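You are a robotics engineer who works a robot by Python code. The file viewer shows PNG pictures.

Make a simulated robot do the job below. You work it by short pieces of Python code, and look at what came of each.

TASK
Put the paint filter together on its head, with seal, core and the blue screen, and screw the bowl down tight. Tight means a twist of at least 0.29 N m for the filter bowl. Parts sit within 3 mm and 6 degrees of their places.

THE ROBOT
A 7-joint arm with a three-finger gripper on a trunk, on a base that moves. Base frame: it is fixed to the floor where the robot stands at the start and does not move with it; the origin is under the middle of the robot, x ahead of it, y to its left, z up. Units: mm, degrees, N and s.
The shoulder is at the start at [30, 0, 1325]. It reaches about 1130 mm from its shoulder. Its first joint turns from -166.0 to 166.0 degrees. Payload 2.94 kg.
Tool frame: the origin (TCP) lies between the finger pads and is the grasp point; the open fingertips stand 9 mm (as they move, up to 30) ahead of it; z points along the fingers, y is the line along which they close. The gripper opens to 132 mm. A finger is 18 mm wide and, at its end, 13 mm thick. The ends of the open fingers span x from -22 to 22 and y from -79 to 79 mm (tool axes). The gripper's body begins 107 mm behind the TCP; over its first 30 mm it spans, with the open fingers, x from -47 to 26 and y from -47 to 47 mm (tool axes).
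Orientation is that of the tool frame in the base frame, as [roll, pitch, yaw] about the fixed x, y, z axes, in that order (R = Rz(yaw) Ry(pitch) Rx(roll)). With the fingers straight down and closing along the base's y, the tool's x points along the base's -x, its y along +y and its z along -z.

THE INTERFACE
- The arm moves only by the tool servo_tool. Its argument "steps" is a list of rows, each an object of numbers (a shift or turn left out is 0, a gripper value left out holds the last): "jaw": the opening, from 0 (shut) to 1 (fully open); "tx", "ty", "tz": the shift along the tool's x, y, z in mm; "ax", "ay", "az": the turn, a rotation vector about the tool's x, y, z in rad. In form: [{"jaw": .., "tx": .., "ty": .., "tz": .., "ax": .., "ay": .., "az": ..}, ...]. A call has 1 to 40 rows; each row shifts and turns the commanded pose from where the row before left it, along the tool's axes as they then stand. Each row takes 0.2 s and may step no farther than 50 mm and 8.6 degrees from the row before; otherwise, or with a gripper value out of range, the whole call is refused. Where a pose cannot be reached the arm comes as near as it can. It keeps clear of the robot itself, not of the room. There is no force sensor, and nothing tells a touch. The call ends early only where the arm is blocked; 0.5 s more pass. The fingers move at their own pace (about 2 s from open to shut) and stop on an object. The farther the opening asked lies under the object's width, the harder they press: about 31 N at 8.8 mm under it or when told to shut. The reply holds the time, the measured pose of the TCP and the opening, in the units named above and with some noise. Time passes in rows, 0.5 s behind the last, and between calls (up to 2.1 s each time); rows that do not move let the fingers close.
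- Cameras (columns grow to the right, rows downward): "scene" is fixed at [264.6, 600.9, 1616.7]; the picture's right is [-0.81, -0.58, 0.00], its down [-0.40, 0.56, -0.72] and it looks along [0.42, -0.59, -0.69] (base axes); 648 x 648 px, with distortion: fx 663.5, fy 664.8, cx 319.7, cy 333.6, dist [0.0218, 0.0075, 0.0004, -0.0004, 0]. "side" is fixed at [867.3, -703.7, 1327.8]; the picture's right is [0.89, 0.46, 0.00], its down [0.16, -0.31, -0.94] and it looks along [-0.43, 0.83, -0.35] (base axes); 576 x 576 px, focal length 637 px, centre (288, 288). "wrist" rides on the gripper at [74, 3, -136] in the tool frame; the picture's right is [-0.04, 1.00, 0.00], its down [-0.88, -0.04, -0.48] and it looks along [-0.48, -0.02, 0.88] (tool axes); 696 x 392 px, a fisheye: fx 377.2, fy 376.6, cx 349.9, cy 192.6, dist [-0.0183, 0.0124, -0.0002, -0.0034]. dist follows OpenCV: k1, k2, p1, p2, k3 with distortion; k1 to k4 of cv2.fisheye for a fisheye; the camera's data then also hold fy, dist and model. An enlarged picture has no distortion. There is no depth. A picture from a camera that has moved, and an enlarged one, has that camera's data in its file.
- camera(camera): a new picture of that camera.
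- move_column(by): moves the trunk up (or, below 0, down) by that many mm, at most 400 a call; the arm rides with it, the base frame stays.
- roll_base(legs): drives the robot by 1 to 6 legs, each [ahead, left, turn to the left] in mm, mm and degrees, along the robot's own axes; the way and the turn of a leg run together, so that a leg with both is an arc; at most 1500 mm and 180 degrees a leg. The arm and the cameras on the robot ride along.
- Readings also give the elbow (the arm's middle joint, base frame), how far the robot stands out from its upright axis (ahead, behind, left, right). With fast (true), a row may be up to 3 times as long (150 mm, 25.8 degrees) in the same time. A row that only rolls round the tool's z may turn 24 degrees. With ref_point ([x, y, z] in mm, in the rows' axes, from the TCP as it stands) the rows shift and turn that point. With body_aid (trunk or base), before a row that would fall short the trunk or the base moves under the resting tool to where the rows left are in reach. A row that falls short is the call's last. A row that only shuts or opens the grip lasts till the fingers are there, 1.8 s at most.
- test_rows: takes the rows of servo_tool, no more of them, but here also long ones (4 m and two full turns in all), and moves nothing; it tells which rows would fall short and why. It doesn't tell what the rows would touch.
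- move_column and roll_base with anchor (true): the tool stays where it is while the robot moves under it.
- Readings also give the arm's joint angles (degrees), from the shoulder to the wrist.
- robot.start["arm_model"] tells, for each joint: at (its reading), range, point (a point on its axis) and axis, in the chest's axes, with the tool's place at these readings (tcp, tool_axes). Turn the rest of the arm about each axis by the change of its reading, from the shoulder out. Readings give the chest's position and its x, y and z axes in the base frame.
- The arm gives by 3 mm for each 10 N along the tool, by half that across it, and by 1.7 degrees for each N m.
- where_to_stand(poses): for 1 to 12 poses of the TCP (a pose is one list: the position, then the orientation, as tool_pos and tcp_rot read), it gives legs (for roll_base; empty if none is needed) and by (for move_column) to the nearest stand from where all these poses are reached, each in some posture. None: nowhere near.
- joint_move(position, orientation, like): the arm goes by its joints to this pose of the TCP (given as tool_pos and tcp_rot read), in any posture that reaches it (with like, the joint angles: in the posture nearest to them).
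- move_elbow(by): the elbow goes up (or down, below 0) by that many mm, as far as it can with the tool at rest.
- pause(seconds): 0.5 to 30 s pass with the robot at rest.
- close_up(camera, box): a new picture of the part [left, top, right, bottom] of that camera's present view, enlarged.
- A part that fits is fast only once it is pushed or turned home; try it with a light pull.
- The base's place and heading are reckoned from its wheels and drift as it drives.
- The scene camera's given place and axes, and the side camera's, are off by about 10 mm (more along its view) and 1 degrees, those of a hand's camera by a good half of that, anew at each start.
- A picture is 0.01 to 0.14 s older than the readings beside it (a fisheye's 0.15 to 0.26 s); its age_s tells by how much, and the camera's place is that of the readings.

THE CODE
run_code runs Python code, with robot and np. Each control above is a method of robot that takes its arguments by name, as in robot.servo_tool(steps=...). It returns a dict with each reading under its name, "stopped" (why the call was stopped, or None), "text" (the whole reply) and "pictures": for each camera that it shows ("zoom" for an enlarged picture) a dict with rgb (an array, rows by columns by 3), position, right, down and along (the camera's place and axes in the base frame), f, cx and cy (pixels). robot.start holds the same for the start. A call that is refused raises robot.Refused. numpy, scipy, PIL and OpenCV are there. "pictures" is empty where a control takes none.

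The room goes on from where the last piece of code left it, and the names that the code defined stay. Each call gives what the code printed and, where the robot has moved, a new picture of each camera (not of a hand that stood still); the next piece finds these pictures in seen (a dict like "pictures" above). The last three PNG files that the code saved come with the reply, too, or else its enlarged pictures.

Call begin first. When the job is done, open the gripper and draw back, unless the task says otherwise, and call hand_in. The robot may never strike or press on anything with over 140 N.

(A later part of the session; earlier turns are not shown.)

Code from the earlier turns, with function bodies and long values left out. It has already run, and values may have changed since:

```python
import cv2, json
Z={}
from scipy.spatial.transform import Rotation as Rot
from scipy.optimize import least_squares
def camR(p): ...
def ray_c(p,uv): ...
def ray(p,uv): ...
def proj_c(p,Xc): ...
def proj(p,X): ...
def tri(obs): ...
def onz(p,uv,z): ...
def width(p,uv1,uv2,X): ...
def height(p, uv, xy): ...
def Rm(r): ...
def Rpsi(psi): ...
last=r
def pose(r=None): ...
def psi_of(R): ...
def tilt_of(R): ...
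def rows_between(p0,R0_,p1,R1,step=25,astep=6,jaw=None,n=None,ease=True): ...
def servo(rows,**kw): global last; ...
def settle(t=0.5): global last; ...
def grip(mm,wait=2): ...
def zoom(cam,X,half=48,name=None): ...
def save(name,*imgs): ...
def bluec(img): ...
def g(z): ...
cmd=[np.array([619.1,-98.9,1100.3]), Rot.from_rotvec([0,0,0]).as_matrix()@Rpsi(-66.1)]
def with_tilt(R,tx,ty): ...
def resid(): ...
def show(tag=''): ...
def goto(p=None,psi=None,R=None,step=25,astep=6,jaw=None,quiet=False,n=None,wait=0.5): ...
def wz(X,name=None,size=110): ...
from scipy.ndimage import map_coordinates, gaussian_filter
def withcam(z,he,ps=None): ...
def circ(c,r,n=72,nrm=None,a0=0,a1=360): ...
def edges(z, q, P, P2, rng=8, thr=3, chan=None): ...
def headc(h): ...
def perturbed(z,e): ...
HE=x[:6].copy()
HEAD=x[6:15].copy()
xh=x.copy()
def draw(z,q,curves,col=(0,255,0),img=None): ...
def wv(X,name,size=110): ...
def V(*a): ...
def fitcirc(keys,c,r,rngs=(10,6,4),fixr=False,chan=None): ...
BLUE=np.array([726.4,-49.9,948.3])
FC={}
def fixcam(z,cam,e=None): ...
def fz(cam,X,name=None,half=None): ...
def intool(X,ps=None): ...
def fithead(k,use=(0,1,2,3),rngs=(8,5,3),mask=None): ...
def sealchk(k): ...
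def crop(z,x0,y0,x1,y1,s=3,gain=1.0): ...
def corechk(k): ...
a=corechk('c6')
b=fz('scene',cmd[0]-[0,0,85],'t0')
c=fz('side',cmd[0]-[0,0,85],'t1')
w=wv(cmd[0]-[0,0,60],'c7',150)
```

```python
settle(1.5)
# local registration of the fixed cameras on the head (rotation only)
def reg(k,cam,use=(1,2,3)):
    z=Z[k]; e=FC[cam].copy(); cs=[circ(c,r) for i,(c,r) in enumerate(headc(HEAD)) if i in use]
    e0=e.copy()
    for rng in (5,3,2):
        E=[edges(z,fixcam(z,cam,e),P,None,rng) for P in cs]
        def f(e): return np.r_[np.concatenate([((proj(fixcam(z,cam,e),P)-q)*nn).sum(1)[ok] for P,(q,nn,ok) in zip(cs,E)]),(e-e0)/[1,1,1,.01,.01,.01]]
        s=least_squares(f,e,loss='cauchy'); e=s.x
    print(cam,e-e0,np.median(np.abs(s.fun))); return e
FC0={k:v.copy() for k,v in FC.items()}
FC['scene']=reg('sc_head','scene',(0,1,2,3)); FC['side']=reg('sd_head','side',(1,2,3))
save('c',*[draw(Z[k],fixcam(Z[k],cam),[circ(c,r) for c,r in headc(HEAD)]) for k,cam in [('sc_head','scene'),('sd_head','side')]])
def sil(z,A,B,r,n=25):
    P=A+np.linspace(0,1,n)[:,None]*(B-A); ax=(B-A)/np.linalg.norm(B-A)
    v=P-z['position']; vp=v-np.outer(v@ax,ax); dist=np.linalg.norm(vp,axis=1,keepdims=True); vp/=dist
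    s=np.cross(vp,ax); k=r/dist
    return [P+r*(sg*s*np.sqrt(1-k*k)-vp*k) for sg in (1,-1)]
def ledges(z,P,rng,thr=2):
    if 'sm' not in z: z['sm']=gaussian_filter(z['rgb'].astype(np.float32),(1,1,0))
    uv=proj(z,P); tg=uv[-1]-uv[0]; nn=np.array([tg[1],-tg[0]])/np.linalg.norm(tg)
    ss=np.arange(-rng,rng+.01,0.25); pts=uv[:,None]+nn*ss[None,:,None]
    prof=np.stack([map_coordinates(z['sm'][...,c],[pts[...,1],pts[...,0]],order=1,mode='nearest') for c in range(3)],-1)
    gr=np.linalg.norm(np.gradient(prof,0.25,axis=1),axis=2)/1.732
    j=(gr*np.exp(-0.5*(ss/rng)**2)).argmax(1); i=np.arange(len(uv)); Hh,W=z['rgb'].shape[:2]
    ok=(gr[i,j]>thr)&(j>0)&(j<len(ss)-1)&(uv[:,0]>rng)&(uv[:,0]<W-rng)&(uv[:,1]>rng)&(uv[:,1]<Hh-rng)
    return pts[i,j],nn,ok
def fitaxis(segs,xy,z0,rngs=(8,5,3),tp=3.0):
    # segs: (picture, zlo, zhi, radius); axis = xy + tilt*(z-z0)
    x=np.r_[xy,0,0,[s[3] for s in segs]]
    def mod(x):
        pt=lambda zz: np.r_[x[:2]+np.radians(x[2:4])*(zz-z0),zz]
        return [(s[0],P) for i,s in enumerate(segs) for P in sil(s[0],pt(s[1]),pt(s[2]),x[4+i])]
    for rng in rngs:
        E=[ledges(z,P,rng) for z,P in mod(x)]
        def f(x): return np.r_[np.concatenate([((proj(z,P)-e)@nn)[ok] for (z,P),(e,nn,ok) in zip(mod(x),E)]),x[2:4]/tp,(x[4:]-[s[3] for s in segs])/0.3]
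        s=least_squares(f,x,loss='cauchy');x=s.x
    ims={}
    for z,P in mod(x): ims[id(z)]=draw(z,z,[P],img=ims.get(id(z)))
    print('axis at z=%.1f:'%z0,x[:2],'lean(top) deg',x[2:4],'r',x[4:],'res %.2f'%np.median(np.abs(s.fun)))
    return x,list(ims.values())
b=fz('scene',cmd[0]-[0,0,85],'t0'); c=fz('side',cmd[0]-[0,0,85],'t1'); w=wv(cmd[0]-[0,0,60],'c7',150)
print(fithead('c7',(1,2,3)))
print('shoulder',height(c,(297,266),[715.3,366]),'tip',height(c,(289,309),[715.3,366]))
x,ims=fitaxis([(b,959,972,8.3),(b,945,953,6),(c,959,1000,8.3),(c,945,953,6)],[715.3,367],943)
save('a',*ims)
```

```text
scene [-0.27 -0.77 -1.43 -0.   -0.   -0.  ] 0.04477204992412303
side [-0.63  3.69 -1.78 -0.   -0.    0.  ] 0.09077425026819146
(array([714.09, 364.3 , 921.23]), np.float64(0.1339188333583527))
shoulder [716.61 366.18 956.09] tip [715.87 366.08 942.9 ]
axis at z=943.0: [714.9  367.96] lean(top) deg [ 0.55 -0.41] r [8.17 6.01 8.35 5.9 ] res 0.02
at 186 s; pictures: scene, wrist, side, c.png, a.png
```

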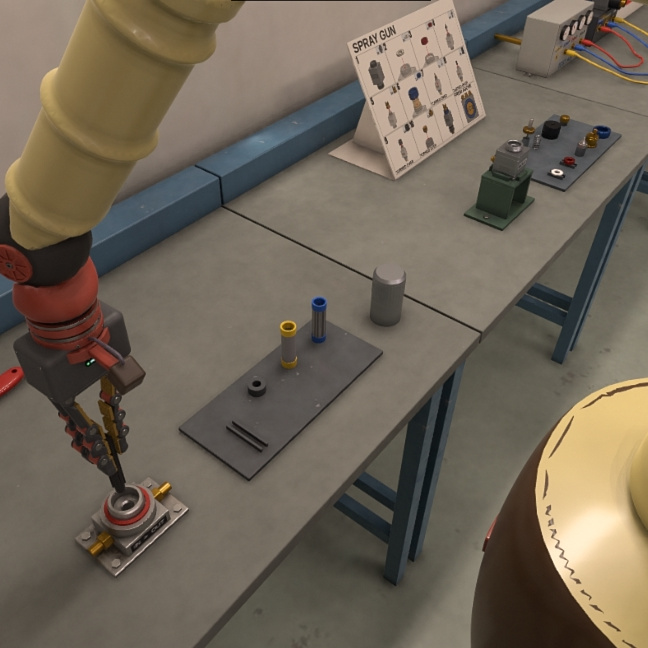

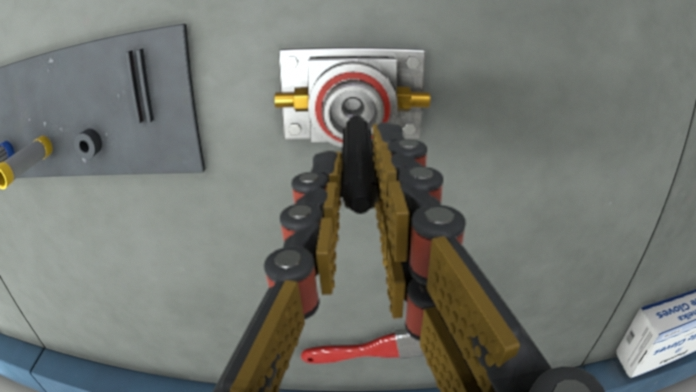

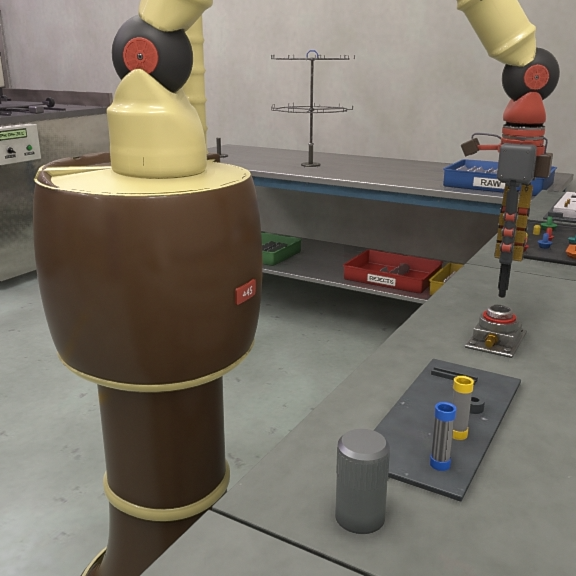

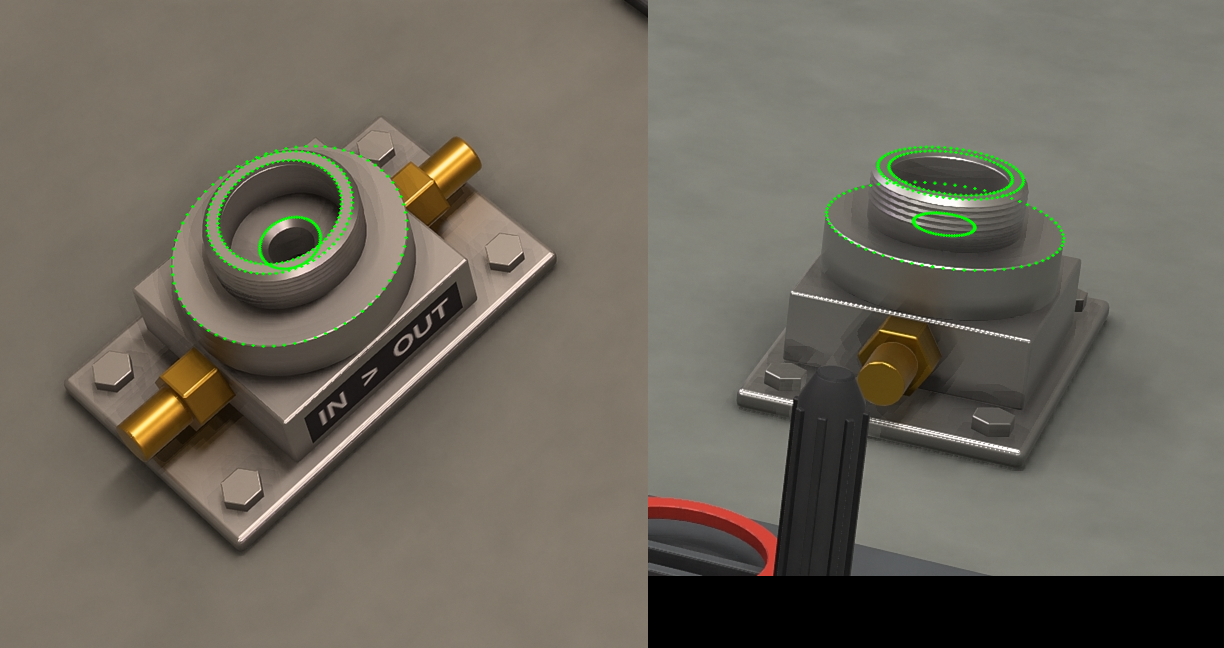

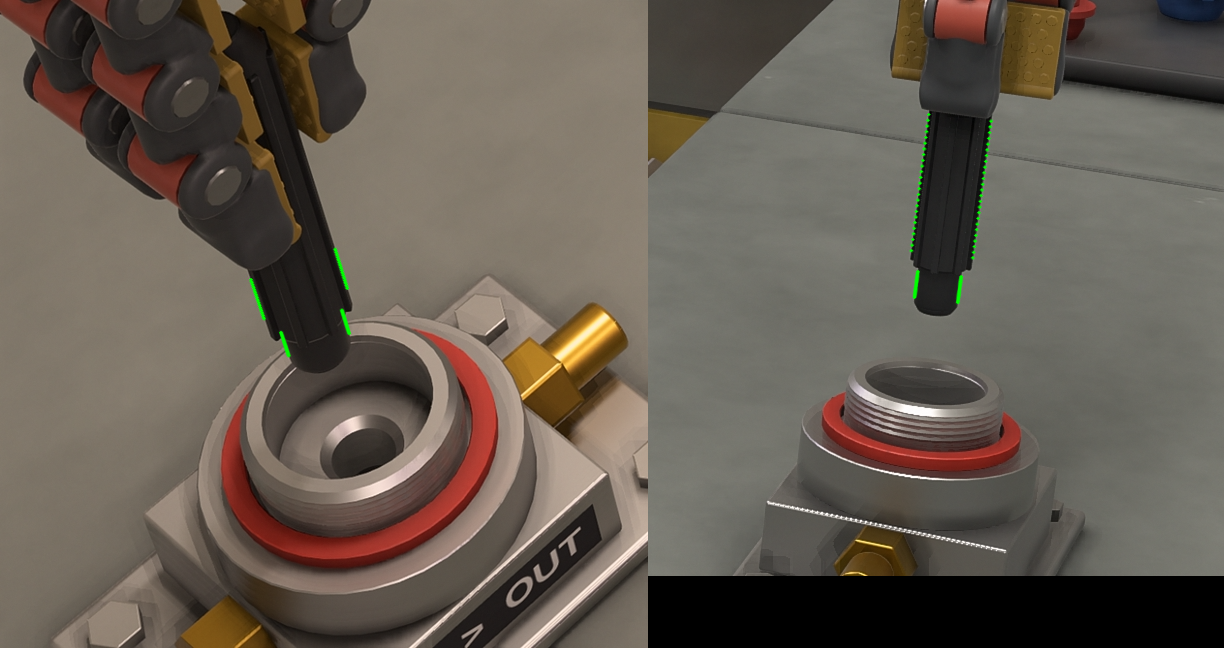

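```python
def tilt_about(pt,lx,ly):
    # remove a lean (top towards +x by lx deg, +y by ly deg)
    dR=Rot.from_rotvec(np.radians([ly,-lx,0])).as_matrix()
    return np.array(pt)+dR@(cmd[0]-np.array(pt)), dR@cmd[1]
p,R=tilt_about([714.9,368,943],0.5,-0.3)
goto(p+[0.35,-2.0,-15],R=R,step=4)
def coreaxis(z0=None):
    sh=cmd[0][2]-78.5
    b=fz('scene',[715.3,366,sh+5],'t0'); c=fz('side',[715.3,366,sh+5],'t1')
    segs=[(b,max(sh+2,912),sh+16,8.2),(c,max(sh+3,926),sh+44,8.35)]
    if sh-11>926: segs+=[(b,sh-11,sh-3,6),(c,sh-11,sh-3,6)]
    return fitaxis(segs,[715.3,366],z0 or sh-14,tp=1.0)
x,ims=coreaxis(); w=wv(cmd[0]-[0,0,60],'c7',150); print(fithead('c7',(1,2,3)))
save('a',*ims)
z=withcam(Z['h5'],HE,perturbed(Z['h5'],xh[15+30:21+30])); z0=withcam(Z['h0'],HE,perturbed(Z['h0'],xh[15:21]))
save('b',*[crop({'rgb':draw(q,q,[circ([715.26,365.97,zz],6.1,30) for zz in (901.8,890)])},220,220,440,440,3) for q in (z,z0)])
```

```text
t 187.9 cmd [ 714.25  364.48 1020.  ] psi -0.0 | d [ 1.85  1.52 -0.1 ] rot [-0.   0.3  0.1] grip 16.1 J7 21.4
axis at z=927.5: [714.9  365.51] lean(top) deg [ 0.42 -0.41] r [8.17 8.35 5.78 5.91] res 0.22
(array([714.47, 365.05, 920.86]), np.float64(0.05655840561309578))
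at 188 s; pictures: scene, wrist, side, a.png, b.png
```

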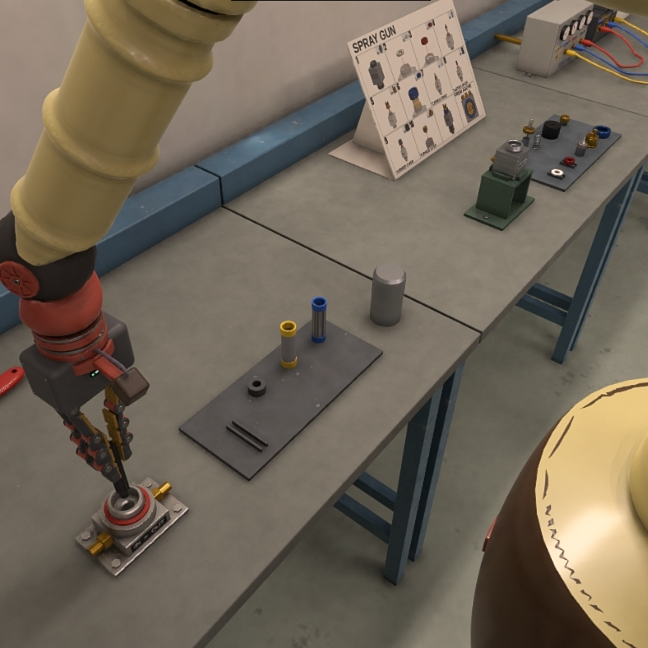

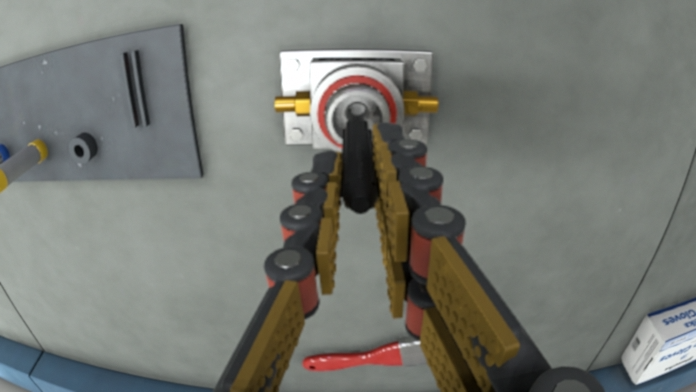

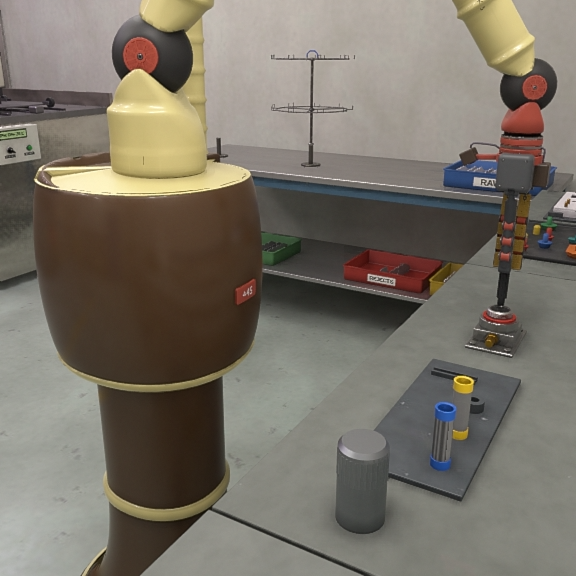

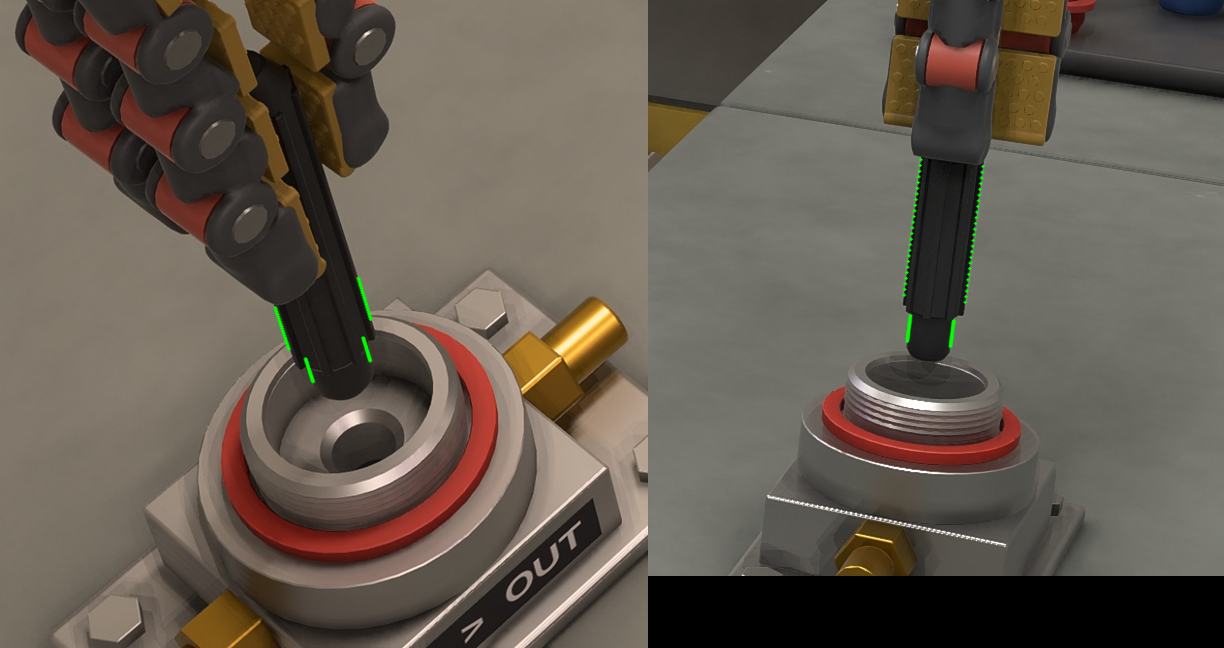

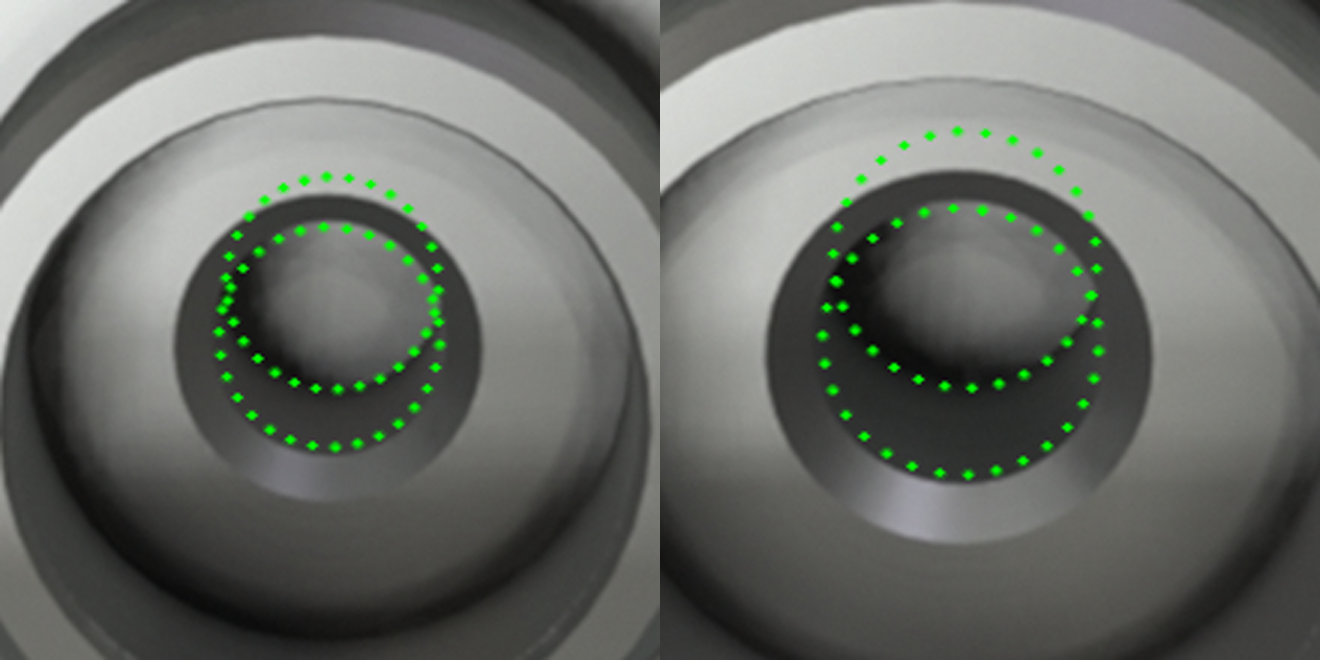

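```python
goto(cmd[0]+[0.3,0.4,-20],step=4)
x,ims=coreaxis(); corechk('c6')
dx=np.clip(np.array([715.26,365.97])-(x[:2]+np.radians(x[2:4])*12),-1,1); print(dx)
goto(cmd[0]+[dx[0],dx[1],-2],step=1)
goto(cmd[0]+[0,0,-8],step=1.2)
x,ims2=coreaxis(); a=corechk('c6'); w=wv(cmd[0]-[0,0,60],'c7',150); print(fithead('c7',(1,2,3)))
save('a',*ims);save('b',*ims2);save('c',w)
```

```text
t 190.2 cmd [ 714.55  364.88 1000.  ] psi -0.0 | d [ 0.85 -0.08 -0.  ] rot [-0.   0.3  0.1] grip 16.1 J7 21.5
axis at z=907.5: [715.01 365.95] lean(top) deg [ 0.41 -0.2 ] r [8.12 8.35] res 0.03
core top shift (4, 0, 1.0) background (-6, -15, 0.39) grip 16.1
[0.17 0.06]
 t 191.8 cmd [714.72 364.94 998.  ] psi -0.0 | d [1.78 1.96 0.3 ] rot [-0.   0.3  0.1] grip 16.1 J7 21.5
 t 194.2 cmd [714.72 364.94 990.  ] psi -0.0 | d [ 0.08  1.66 -0.1 ] rot [0.1 0.3 0.1] grip 16.1 J7 21.4
axis at z=897.5: [714.91 365.42] lean(top) deg [0.33 0.23] r [8.14 8.34] res 0.14
core top shift (4, 0, 1.0) background (-12, -4, 0.4) grip 16.1
(array([714.66, 365.48, 920.59]), np.float64(0.43239657885166793))
at 194 s; pictures: scene, wrist, side, a.png, b.png, c.png
```

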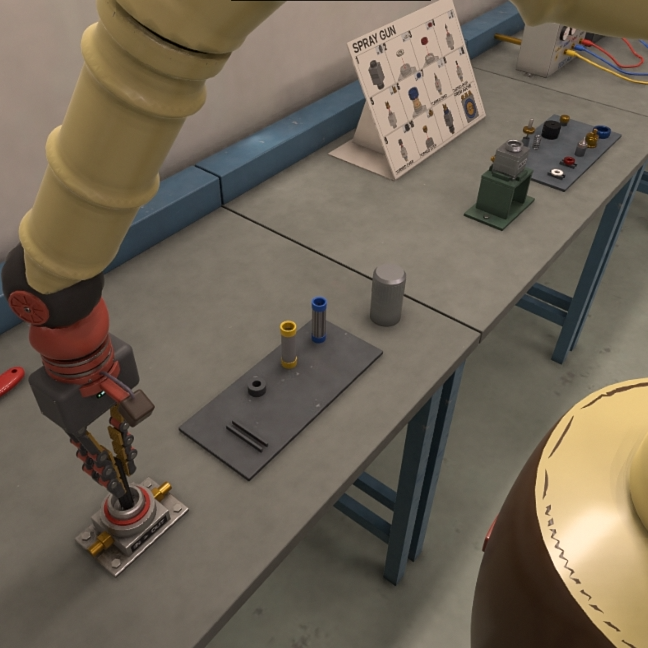

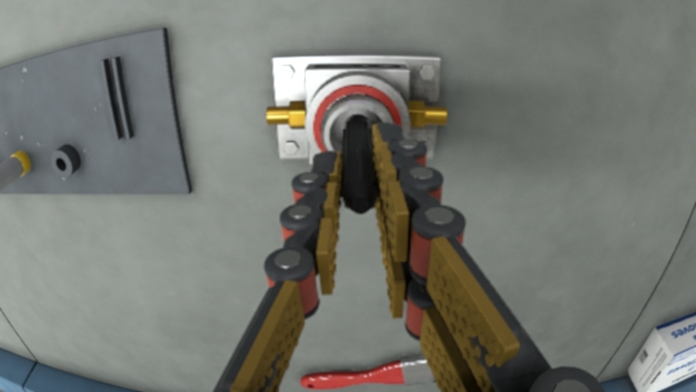

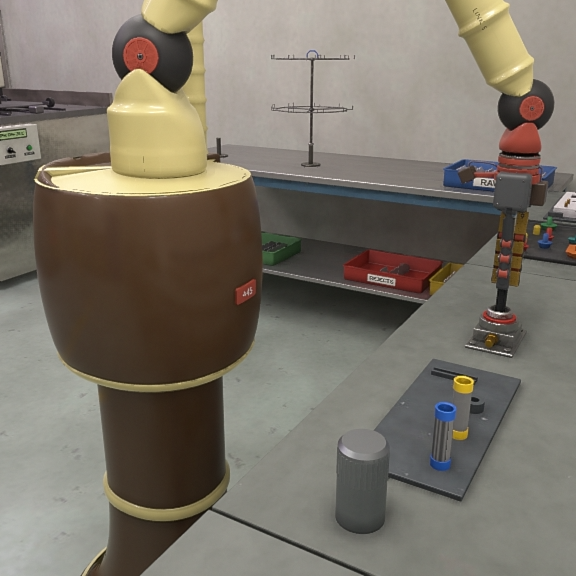

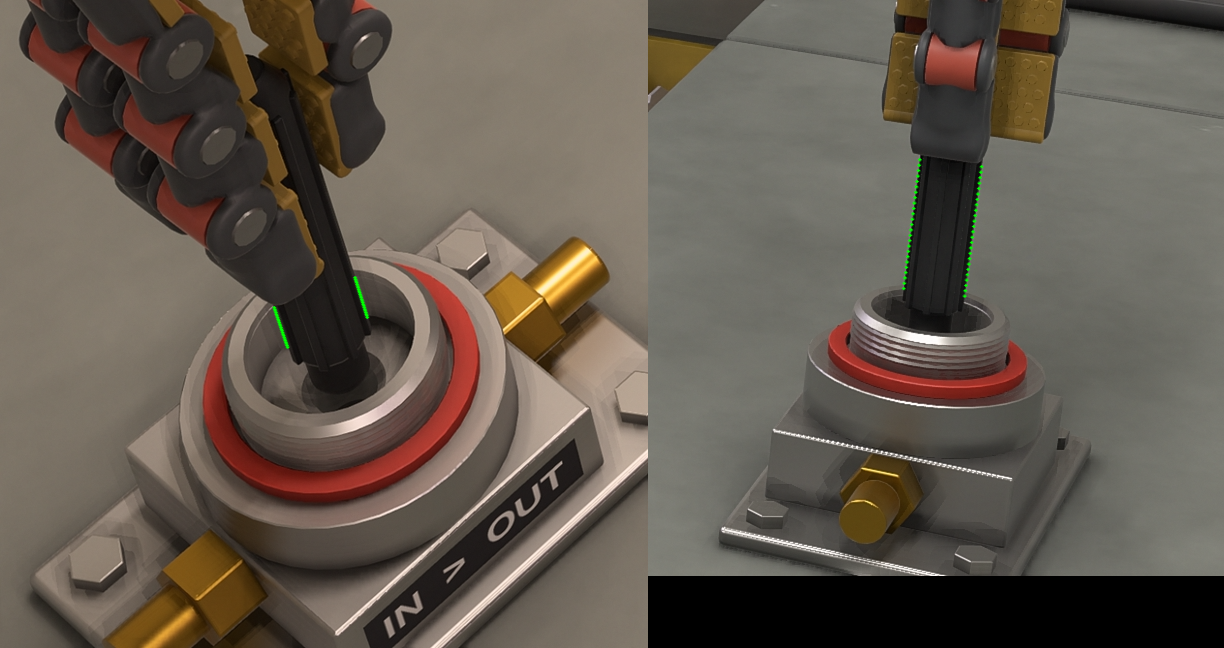

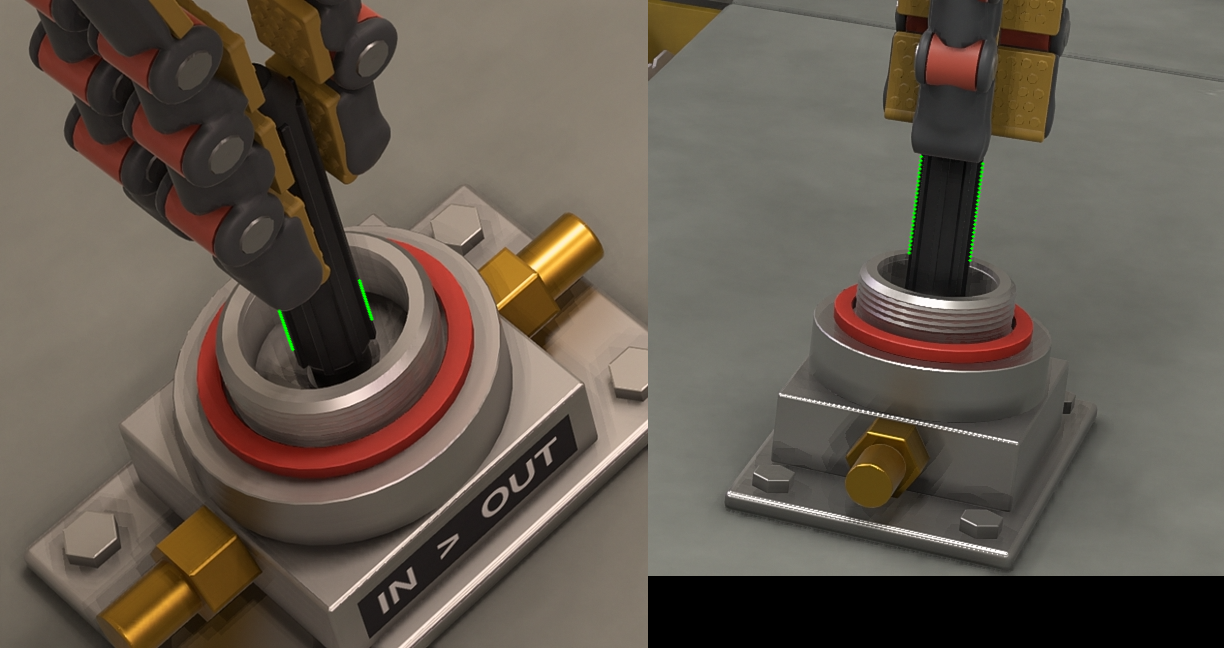

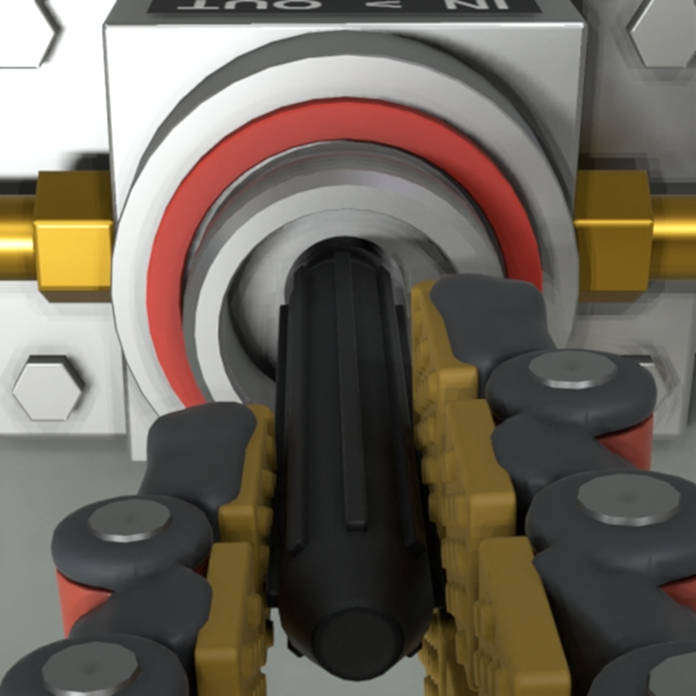

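```python
def sidebox(): return robot.close_up(camera='side',box=[456,240,552,336])['pictures']['zoom']
def subpix(im,tpl):
    res=cv2.matchTemplate(im,tpl,cv2.TM_CCOEFF_NORMED); _,mx,_,(x,y)=cv2.minMaxLoc(res)
    def pk(a,b,c): return 0.5*(a-c)/(a-2*b+c+1e-9)
    dx=pk(*res[y,x-1:x+2]) if 0<x<res.shape[1]-1 else 0; dy=pk(*res[y-1:y+2,x]) if 0<y<res.shape[0]-1 else 0
    return np.array([x+dx,y+dy]),mx
ref=sidebox(); zf=fixcam(ref,'side'); tip=cmd[0]+[0,-20,-15]; u,v=proj(zf,tip)[0].astype(int); sc=(proj(zf,tip-[0,0,1])-proj(zf,tip))[0,1]
tpl=g(ref)[v-55:v+40,u-30:u+30]; z_ref=cmd[0][2]
for zz in [987,984,982,980,978]:
    goto([cmd[0][0],cmd[0][1],zz],step=1)
    s_=sidebox(); q,mx=subpix(g(s_),tpl); print('   finger z %.2f'%(z_ref-(q[1]-(v-55))/sc),round(mx,2)); corechk('c6')
b=fz('scene',[715.3,366,915],'t0'); w=wv(cmd[0]-[0,0,60],'c7',150)
save('a',crop(b,150,150,500,500,2,1.5),s_);save('c',w)
```

```text
t 196.2 cmd [714.72 364.94 987.  ] psi -0.0 | d [ 1.28  0.56 -0.6 ] rot [0.1 0.4 0.1] grip 16.1 J7 21.3
   finger z 986.82 0.98
core top shift (4, 0, 1.0) background (-14, -2, 0.39) grip 16.1
 t 198.0 cmd [714.72 364.94 984.  ] psi -0.0 | d [0.18 0.36 0.2 ] rot [-0.   0.3  0.1] grip 16.1 J7 21.5
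   finger z 984.43 0.98
core top shift (4, 0, 1.0) background (-16, 3, 0.39) grip 16.1
 t 199.3 cmd [714.72 364.94 982.  ] psi -0.0 | d [1.68 0.06 2.1 ] rot [0.1 0.3 0.1] grip 16.1 J7 21.3
   finger z 982.87 0.99
core top shift (4, 0, 1.0) background (-17, 4, 0.4) grip 16.1
 t 200.2 cmd [714.72 364.94 980.  ] psi -0.0 | d [1.88 0.36 4.1 ] rot [-0.1  0.4  0.1] grip 16.1 J7 21.6
   finger z 982.93 0.99
core top shift (4, 0, 1.0) background (-17, 3, 0.4) grip 16.1
 t 201.2 cmd [714.72 364.94 978.  ] psi -0.0 | d [1.78 0.36 6.1 ] rot [-0.1  0.3  0.1] grip 16.1 J7 21.6
   finger z 982.92 0.99
core top shift (4, 1, 1.0) background (-17, 3, 0.39) grip 16.1
at 201 s; pictures: scene, wrist, side, a.png, c.png
```

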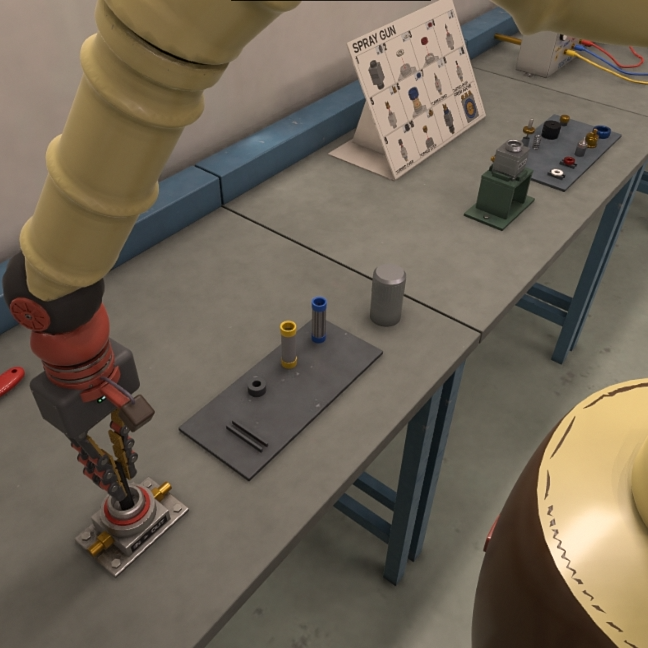

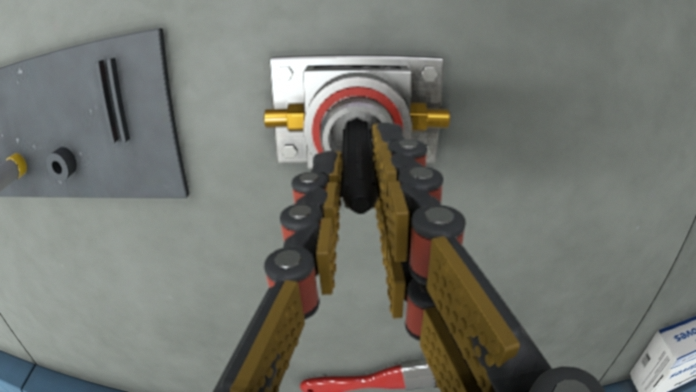

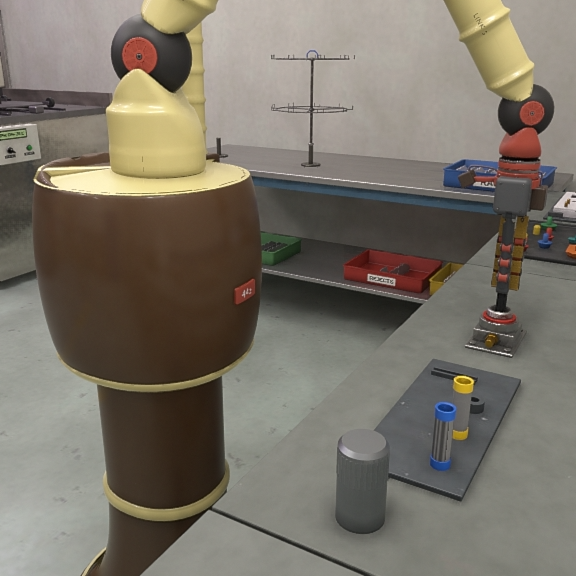

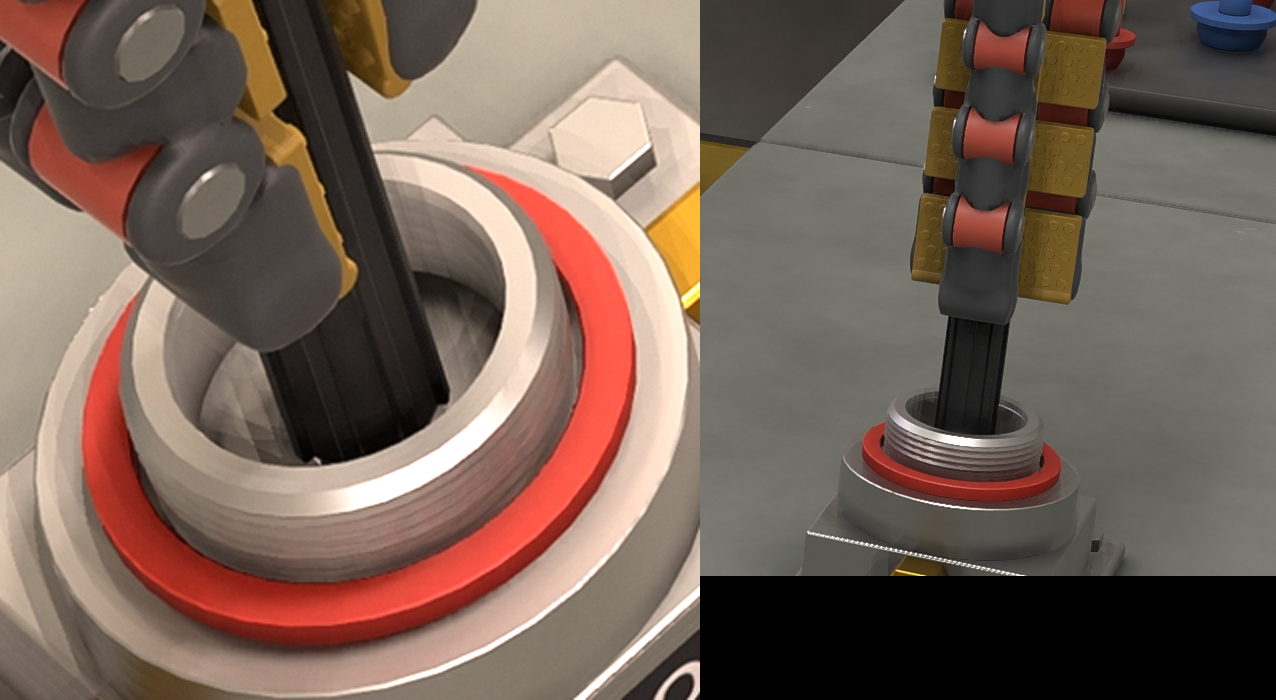

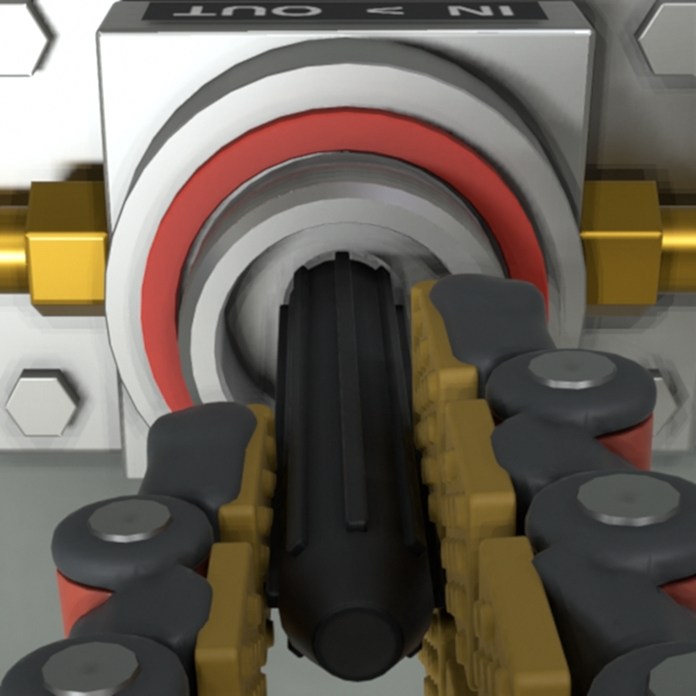

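```python
goto([cmd[0][0],cmd[0][1],982.3],step=2)
grip(40,3)
goto([715,365.5,1050],0,step=10)
b=fz('scene',[715.3,366,950],'t0',60); c=fz('side',[715.3,366,950],'t1',50); w=wv([715.3,366,950],'c7',150)
x,ims=fitaxis([(b,925,978,8.2),(c,926,978,8.35)],[715.3,366],990)
print(fithead('c7',(1,2,3)))
save('a',*ims);save('b',b,c);save('c',crop(w,0,0,696,696,1,1.3))
```

```text
t 203.0 cmd [714.72 364.94 982.3 ] psi -0.0 | d [ 1.78 -0.14  1.8 ] rot [0.4 0.3 0.2] grip 16.1 J7 20.9
grip 39.7
 t 207.7 cmd [ 715.   365.5 1050. ] psi -0.0 | d [-0.7  0.6 -0.1] rot [ 0.2 -0.1  0.2] grip 39.7 J7 20.8
axis at z=990.0: [715.66 366.12] lean(top) deg [0.36 0.44] r [8.15 8.34] res 0.03
(array([714.15, 364.86, 920.02]), np.float64(0.033580905039862746))
at 208 s; pictures: scene, wrist, side, a.png, b.png, c.png
```

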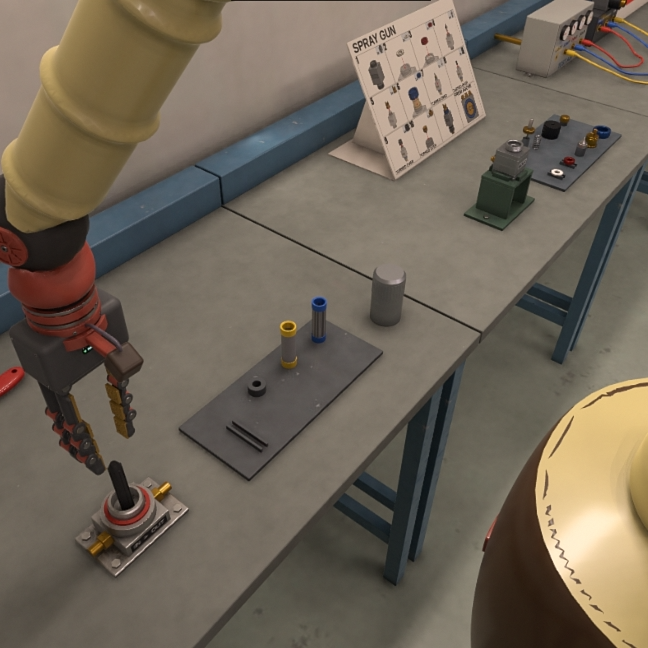

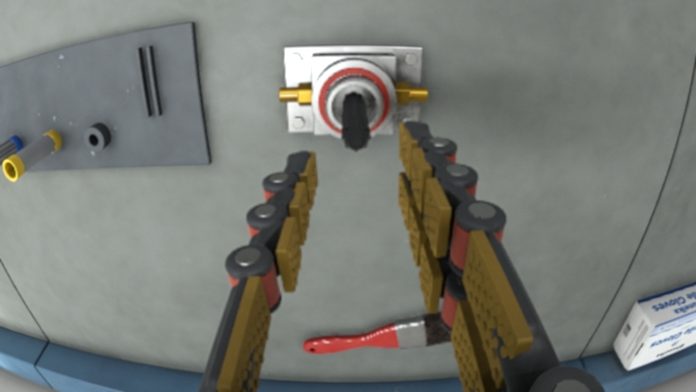

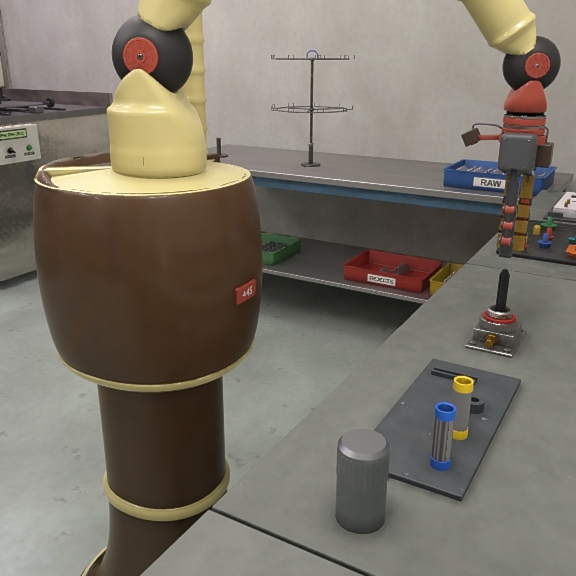

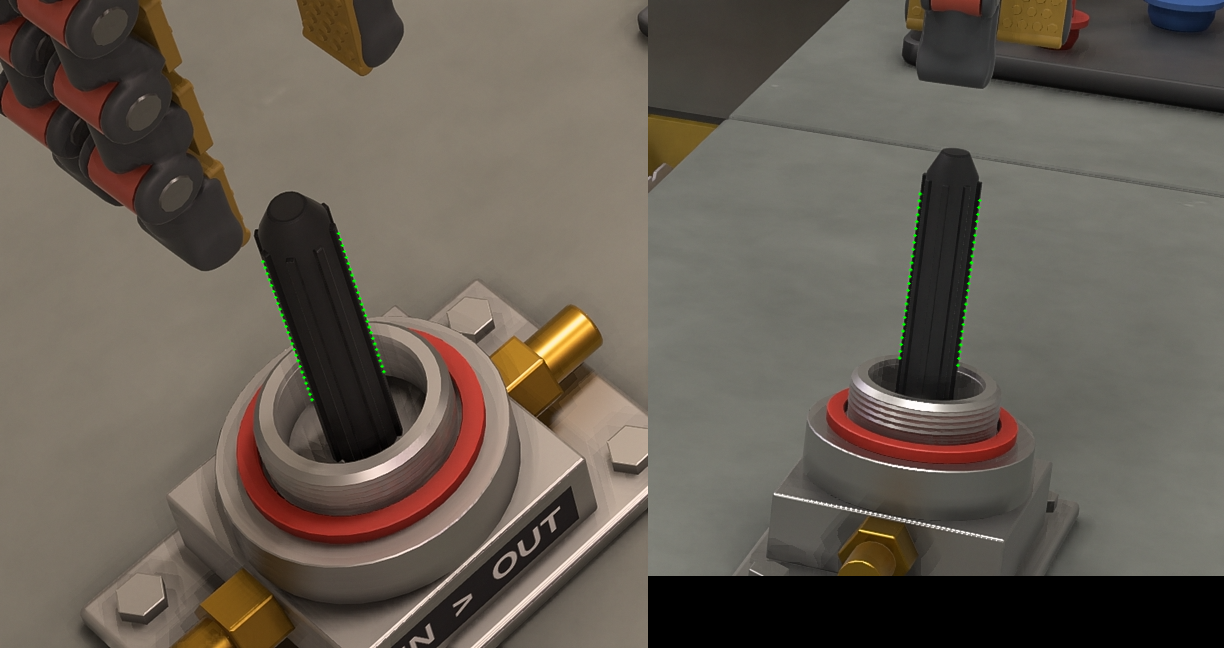

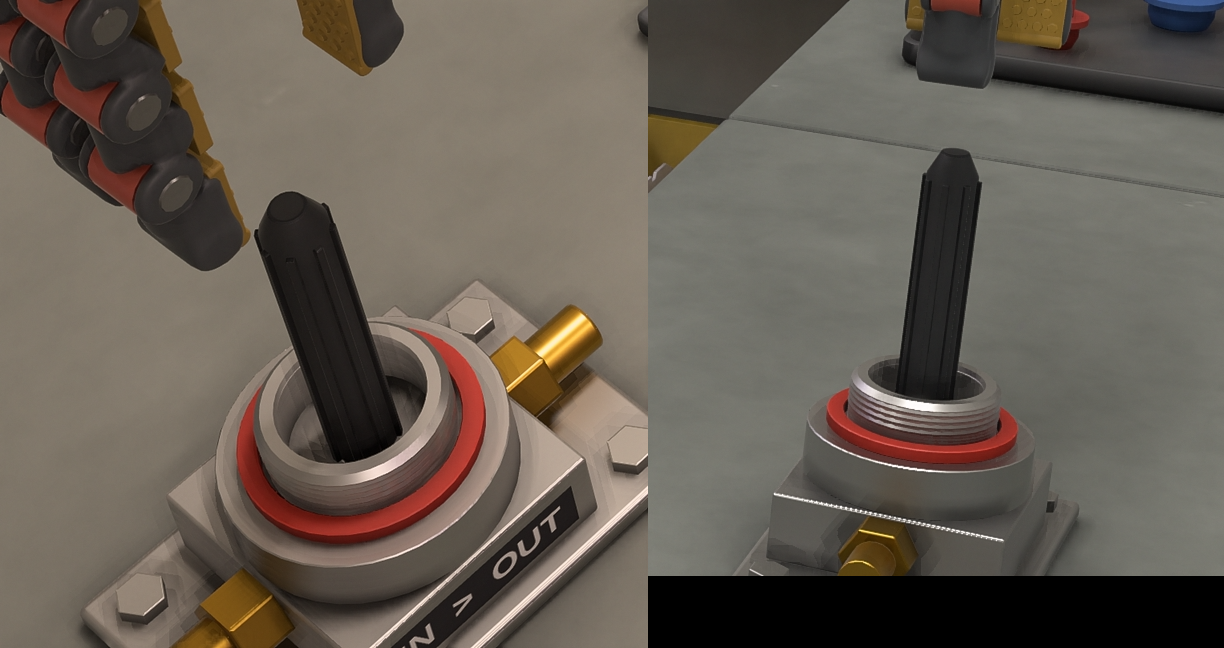

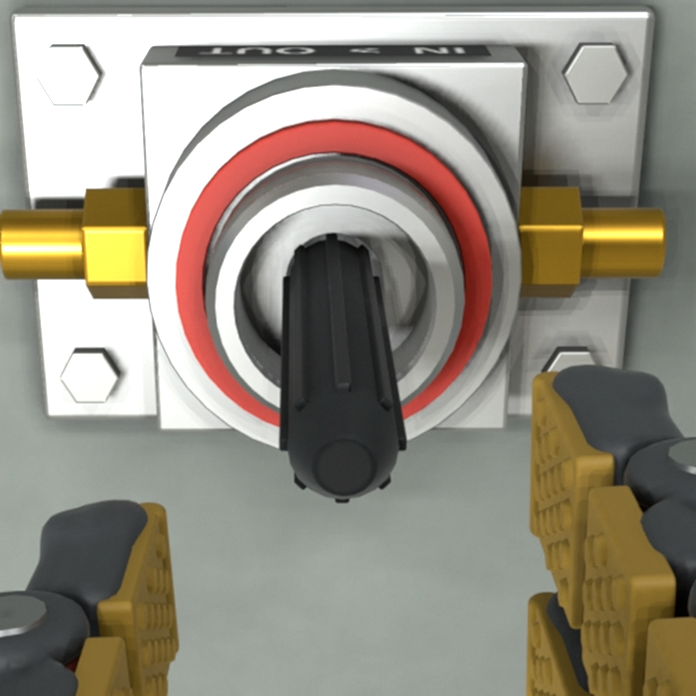

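```python
print('core top',V(('t0',(287,207)),('t1',(308,152))))
goto([726.4,-49.9,1050],0,jaw=42/132)
goto([726.4,-49.9,990],0,step=10)
a=wv([726.4,-49.9,925],'b3',170)
print(fitcirc(['b0','b1','b2','b3'],BLUE,12,rngs=(6,4,3),chan=[-1,0,1]))
print(fitcirc(['b3'],BLUE,12,rngs=(6,4,3),chan=[-1,0,1],fixr=True))
cv=[circ(BLUE,12,36),circ(BLUE-[0,0,80],12,36)]
save('a',a,draw(a,a,cv))
```

```text
core top (array([715.92, 365.96, 991.93]), array([0.01, 0.01]))
 t 213.1 cmd [ 726.4  -49.9 1050. ] psi -0.0 | d [ 3.2 -0.6 -0.6] rot [0.4 0.2 0.3] grip 42.0 J7 -20.0
 t 215.5 cmd [726.4 -49.9 990. ] psi -0.0 | d [ 2.   0.9 -1.4] rot [0.4 0.2 0.3] grip 42.0 J7 -20.1
(array([726.55, -49.86, 948.3 ,  12.  ]), np.float64(0.6960467215238858))
(array([726.38, -49.91, 948.47,  12.  ]), np.float64(0.09316859350592785))
at 216 s; pictures: scene, wrist, side, a.png
```

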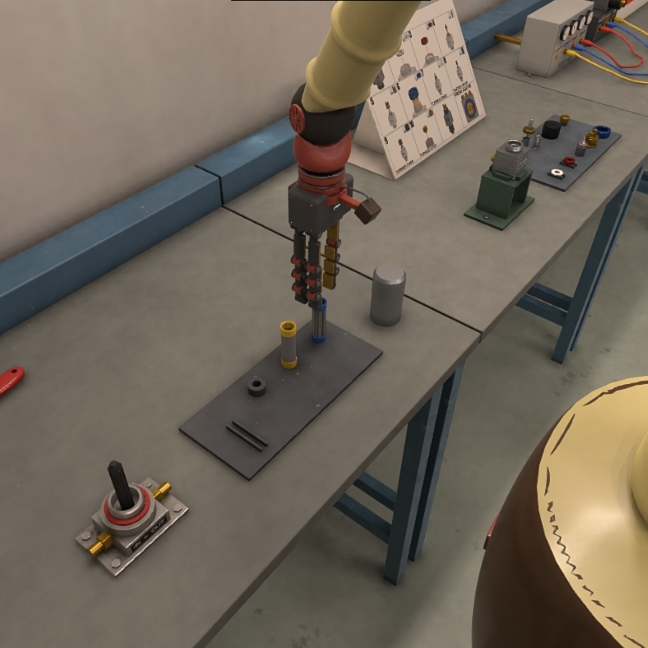

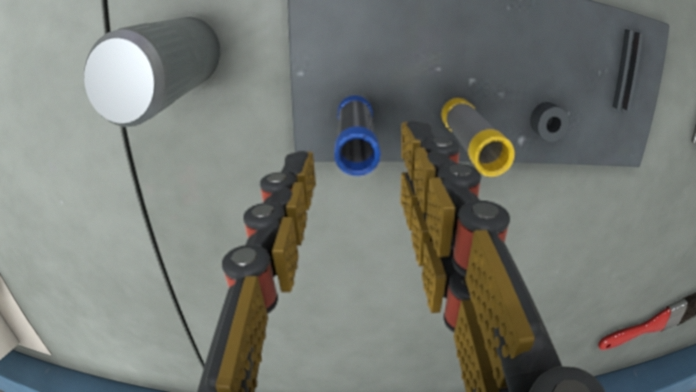

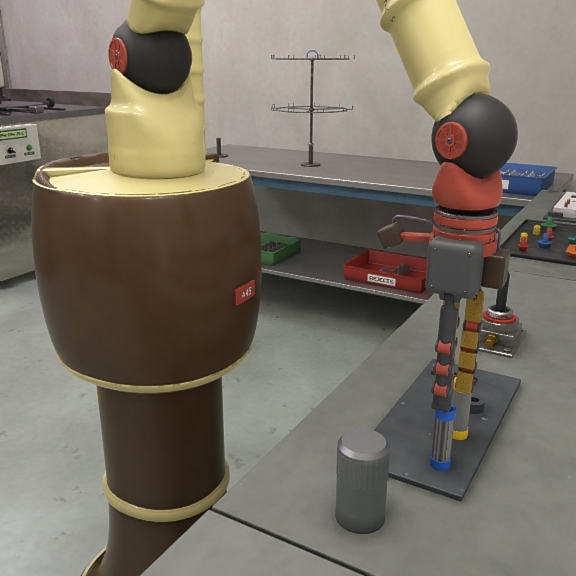

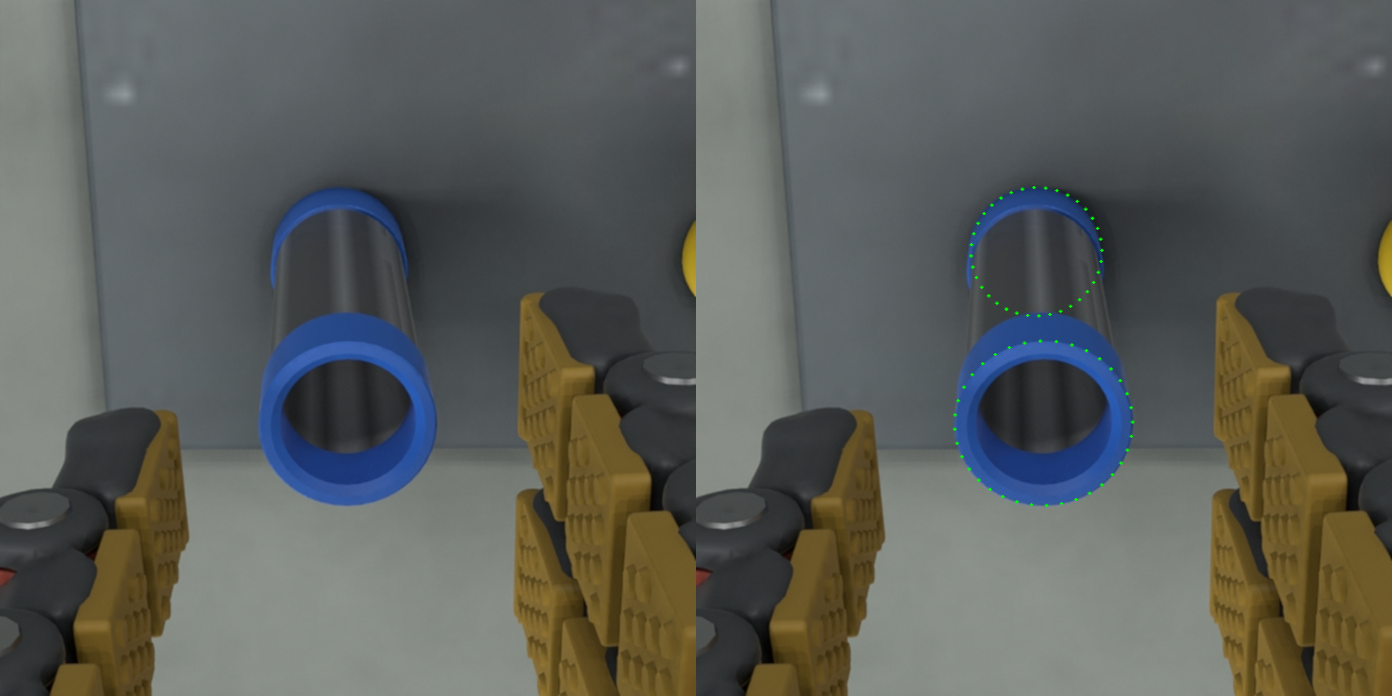

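```python
goto([726.4,-50.2,943],0,step=8)
def bluechk(k,dz=-5.3):
    z=wv(cmd[0]-[0,0,12],k,220); x,e=fitcirc([k],cmd[0]+cmd[1]@[0,0.3,dz],12,rngs=(12,6,3),chan=[-1,0,1],fixr=True); print('screen top in tool',intool(x[:3]),round(e,2),'grip',last['grip_width']); return z
bluechk('b4')
grip(29,2); grip(25,2); grip(17,6); a=bluechk('b4')
goto([726.4,-50.2,955],0,step=2); b=bluechk('b5')
c=fz('scene',[726.4,-50,910],'t0',60); d=fz('side',[726.4,-50,910],'t1',60)
save('a',a,b);save('b',c,d)
```

```text
t 217.9 cmd [726.4 -50.2 943. ] psi -0.0 | d [3.2 0.4 0.6] rot [0.4 0.2 0.3] grip 42.0 J7 -20.2
screen top in tool [ 0.02  0.36 -4.8 ] 0.12 grip 42.0
grip 28.8
grip 24.6
grip 23.4
screen top in tool [ 0.44  0.58 -4.82] 0.23 grip 23.4
 t 226.7 cmd [726.4 -50.2 955. ] psi -0.0 | d [2.3 0.7 0.4] rot [0.1 0.  0.2] grip 23.4 J7 -19.9
screen top in tool [ 0.29  0.6  -4.57] 0.16 grip 23.4
at 227 s; pictures: scene, wrist, side, a.png, b.png
```

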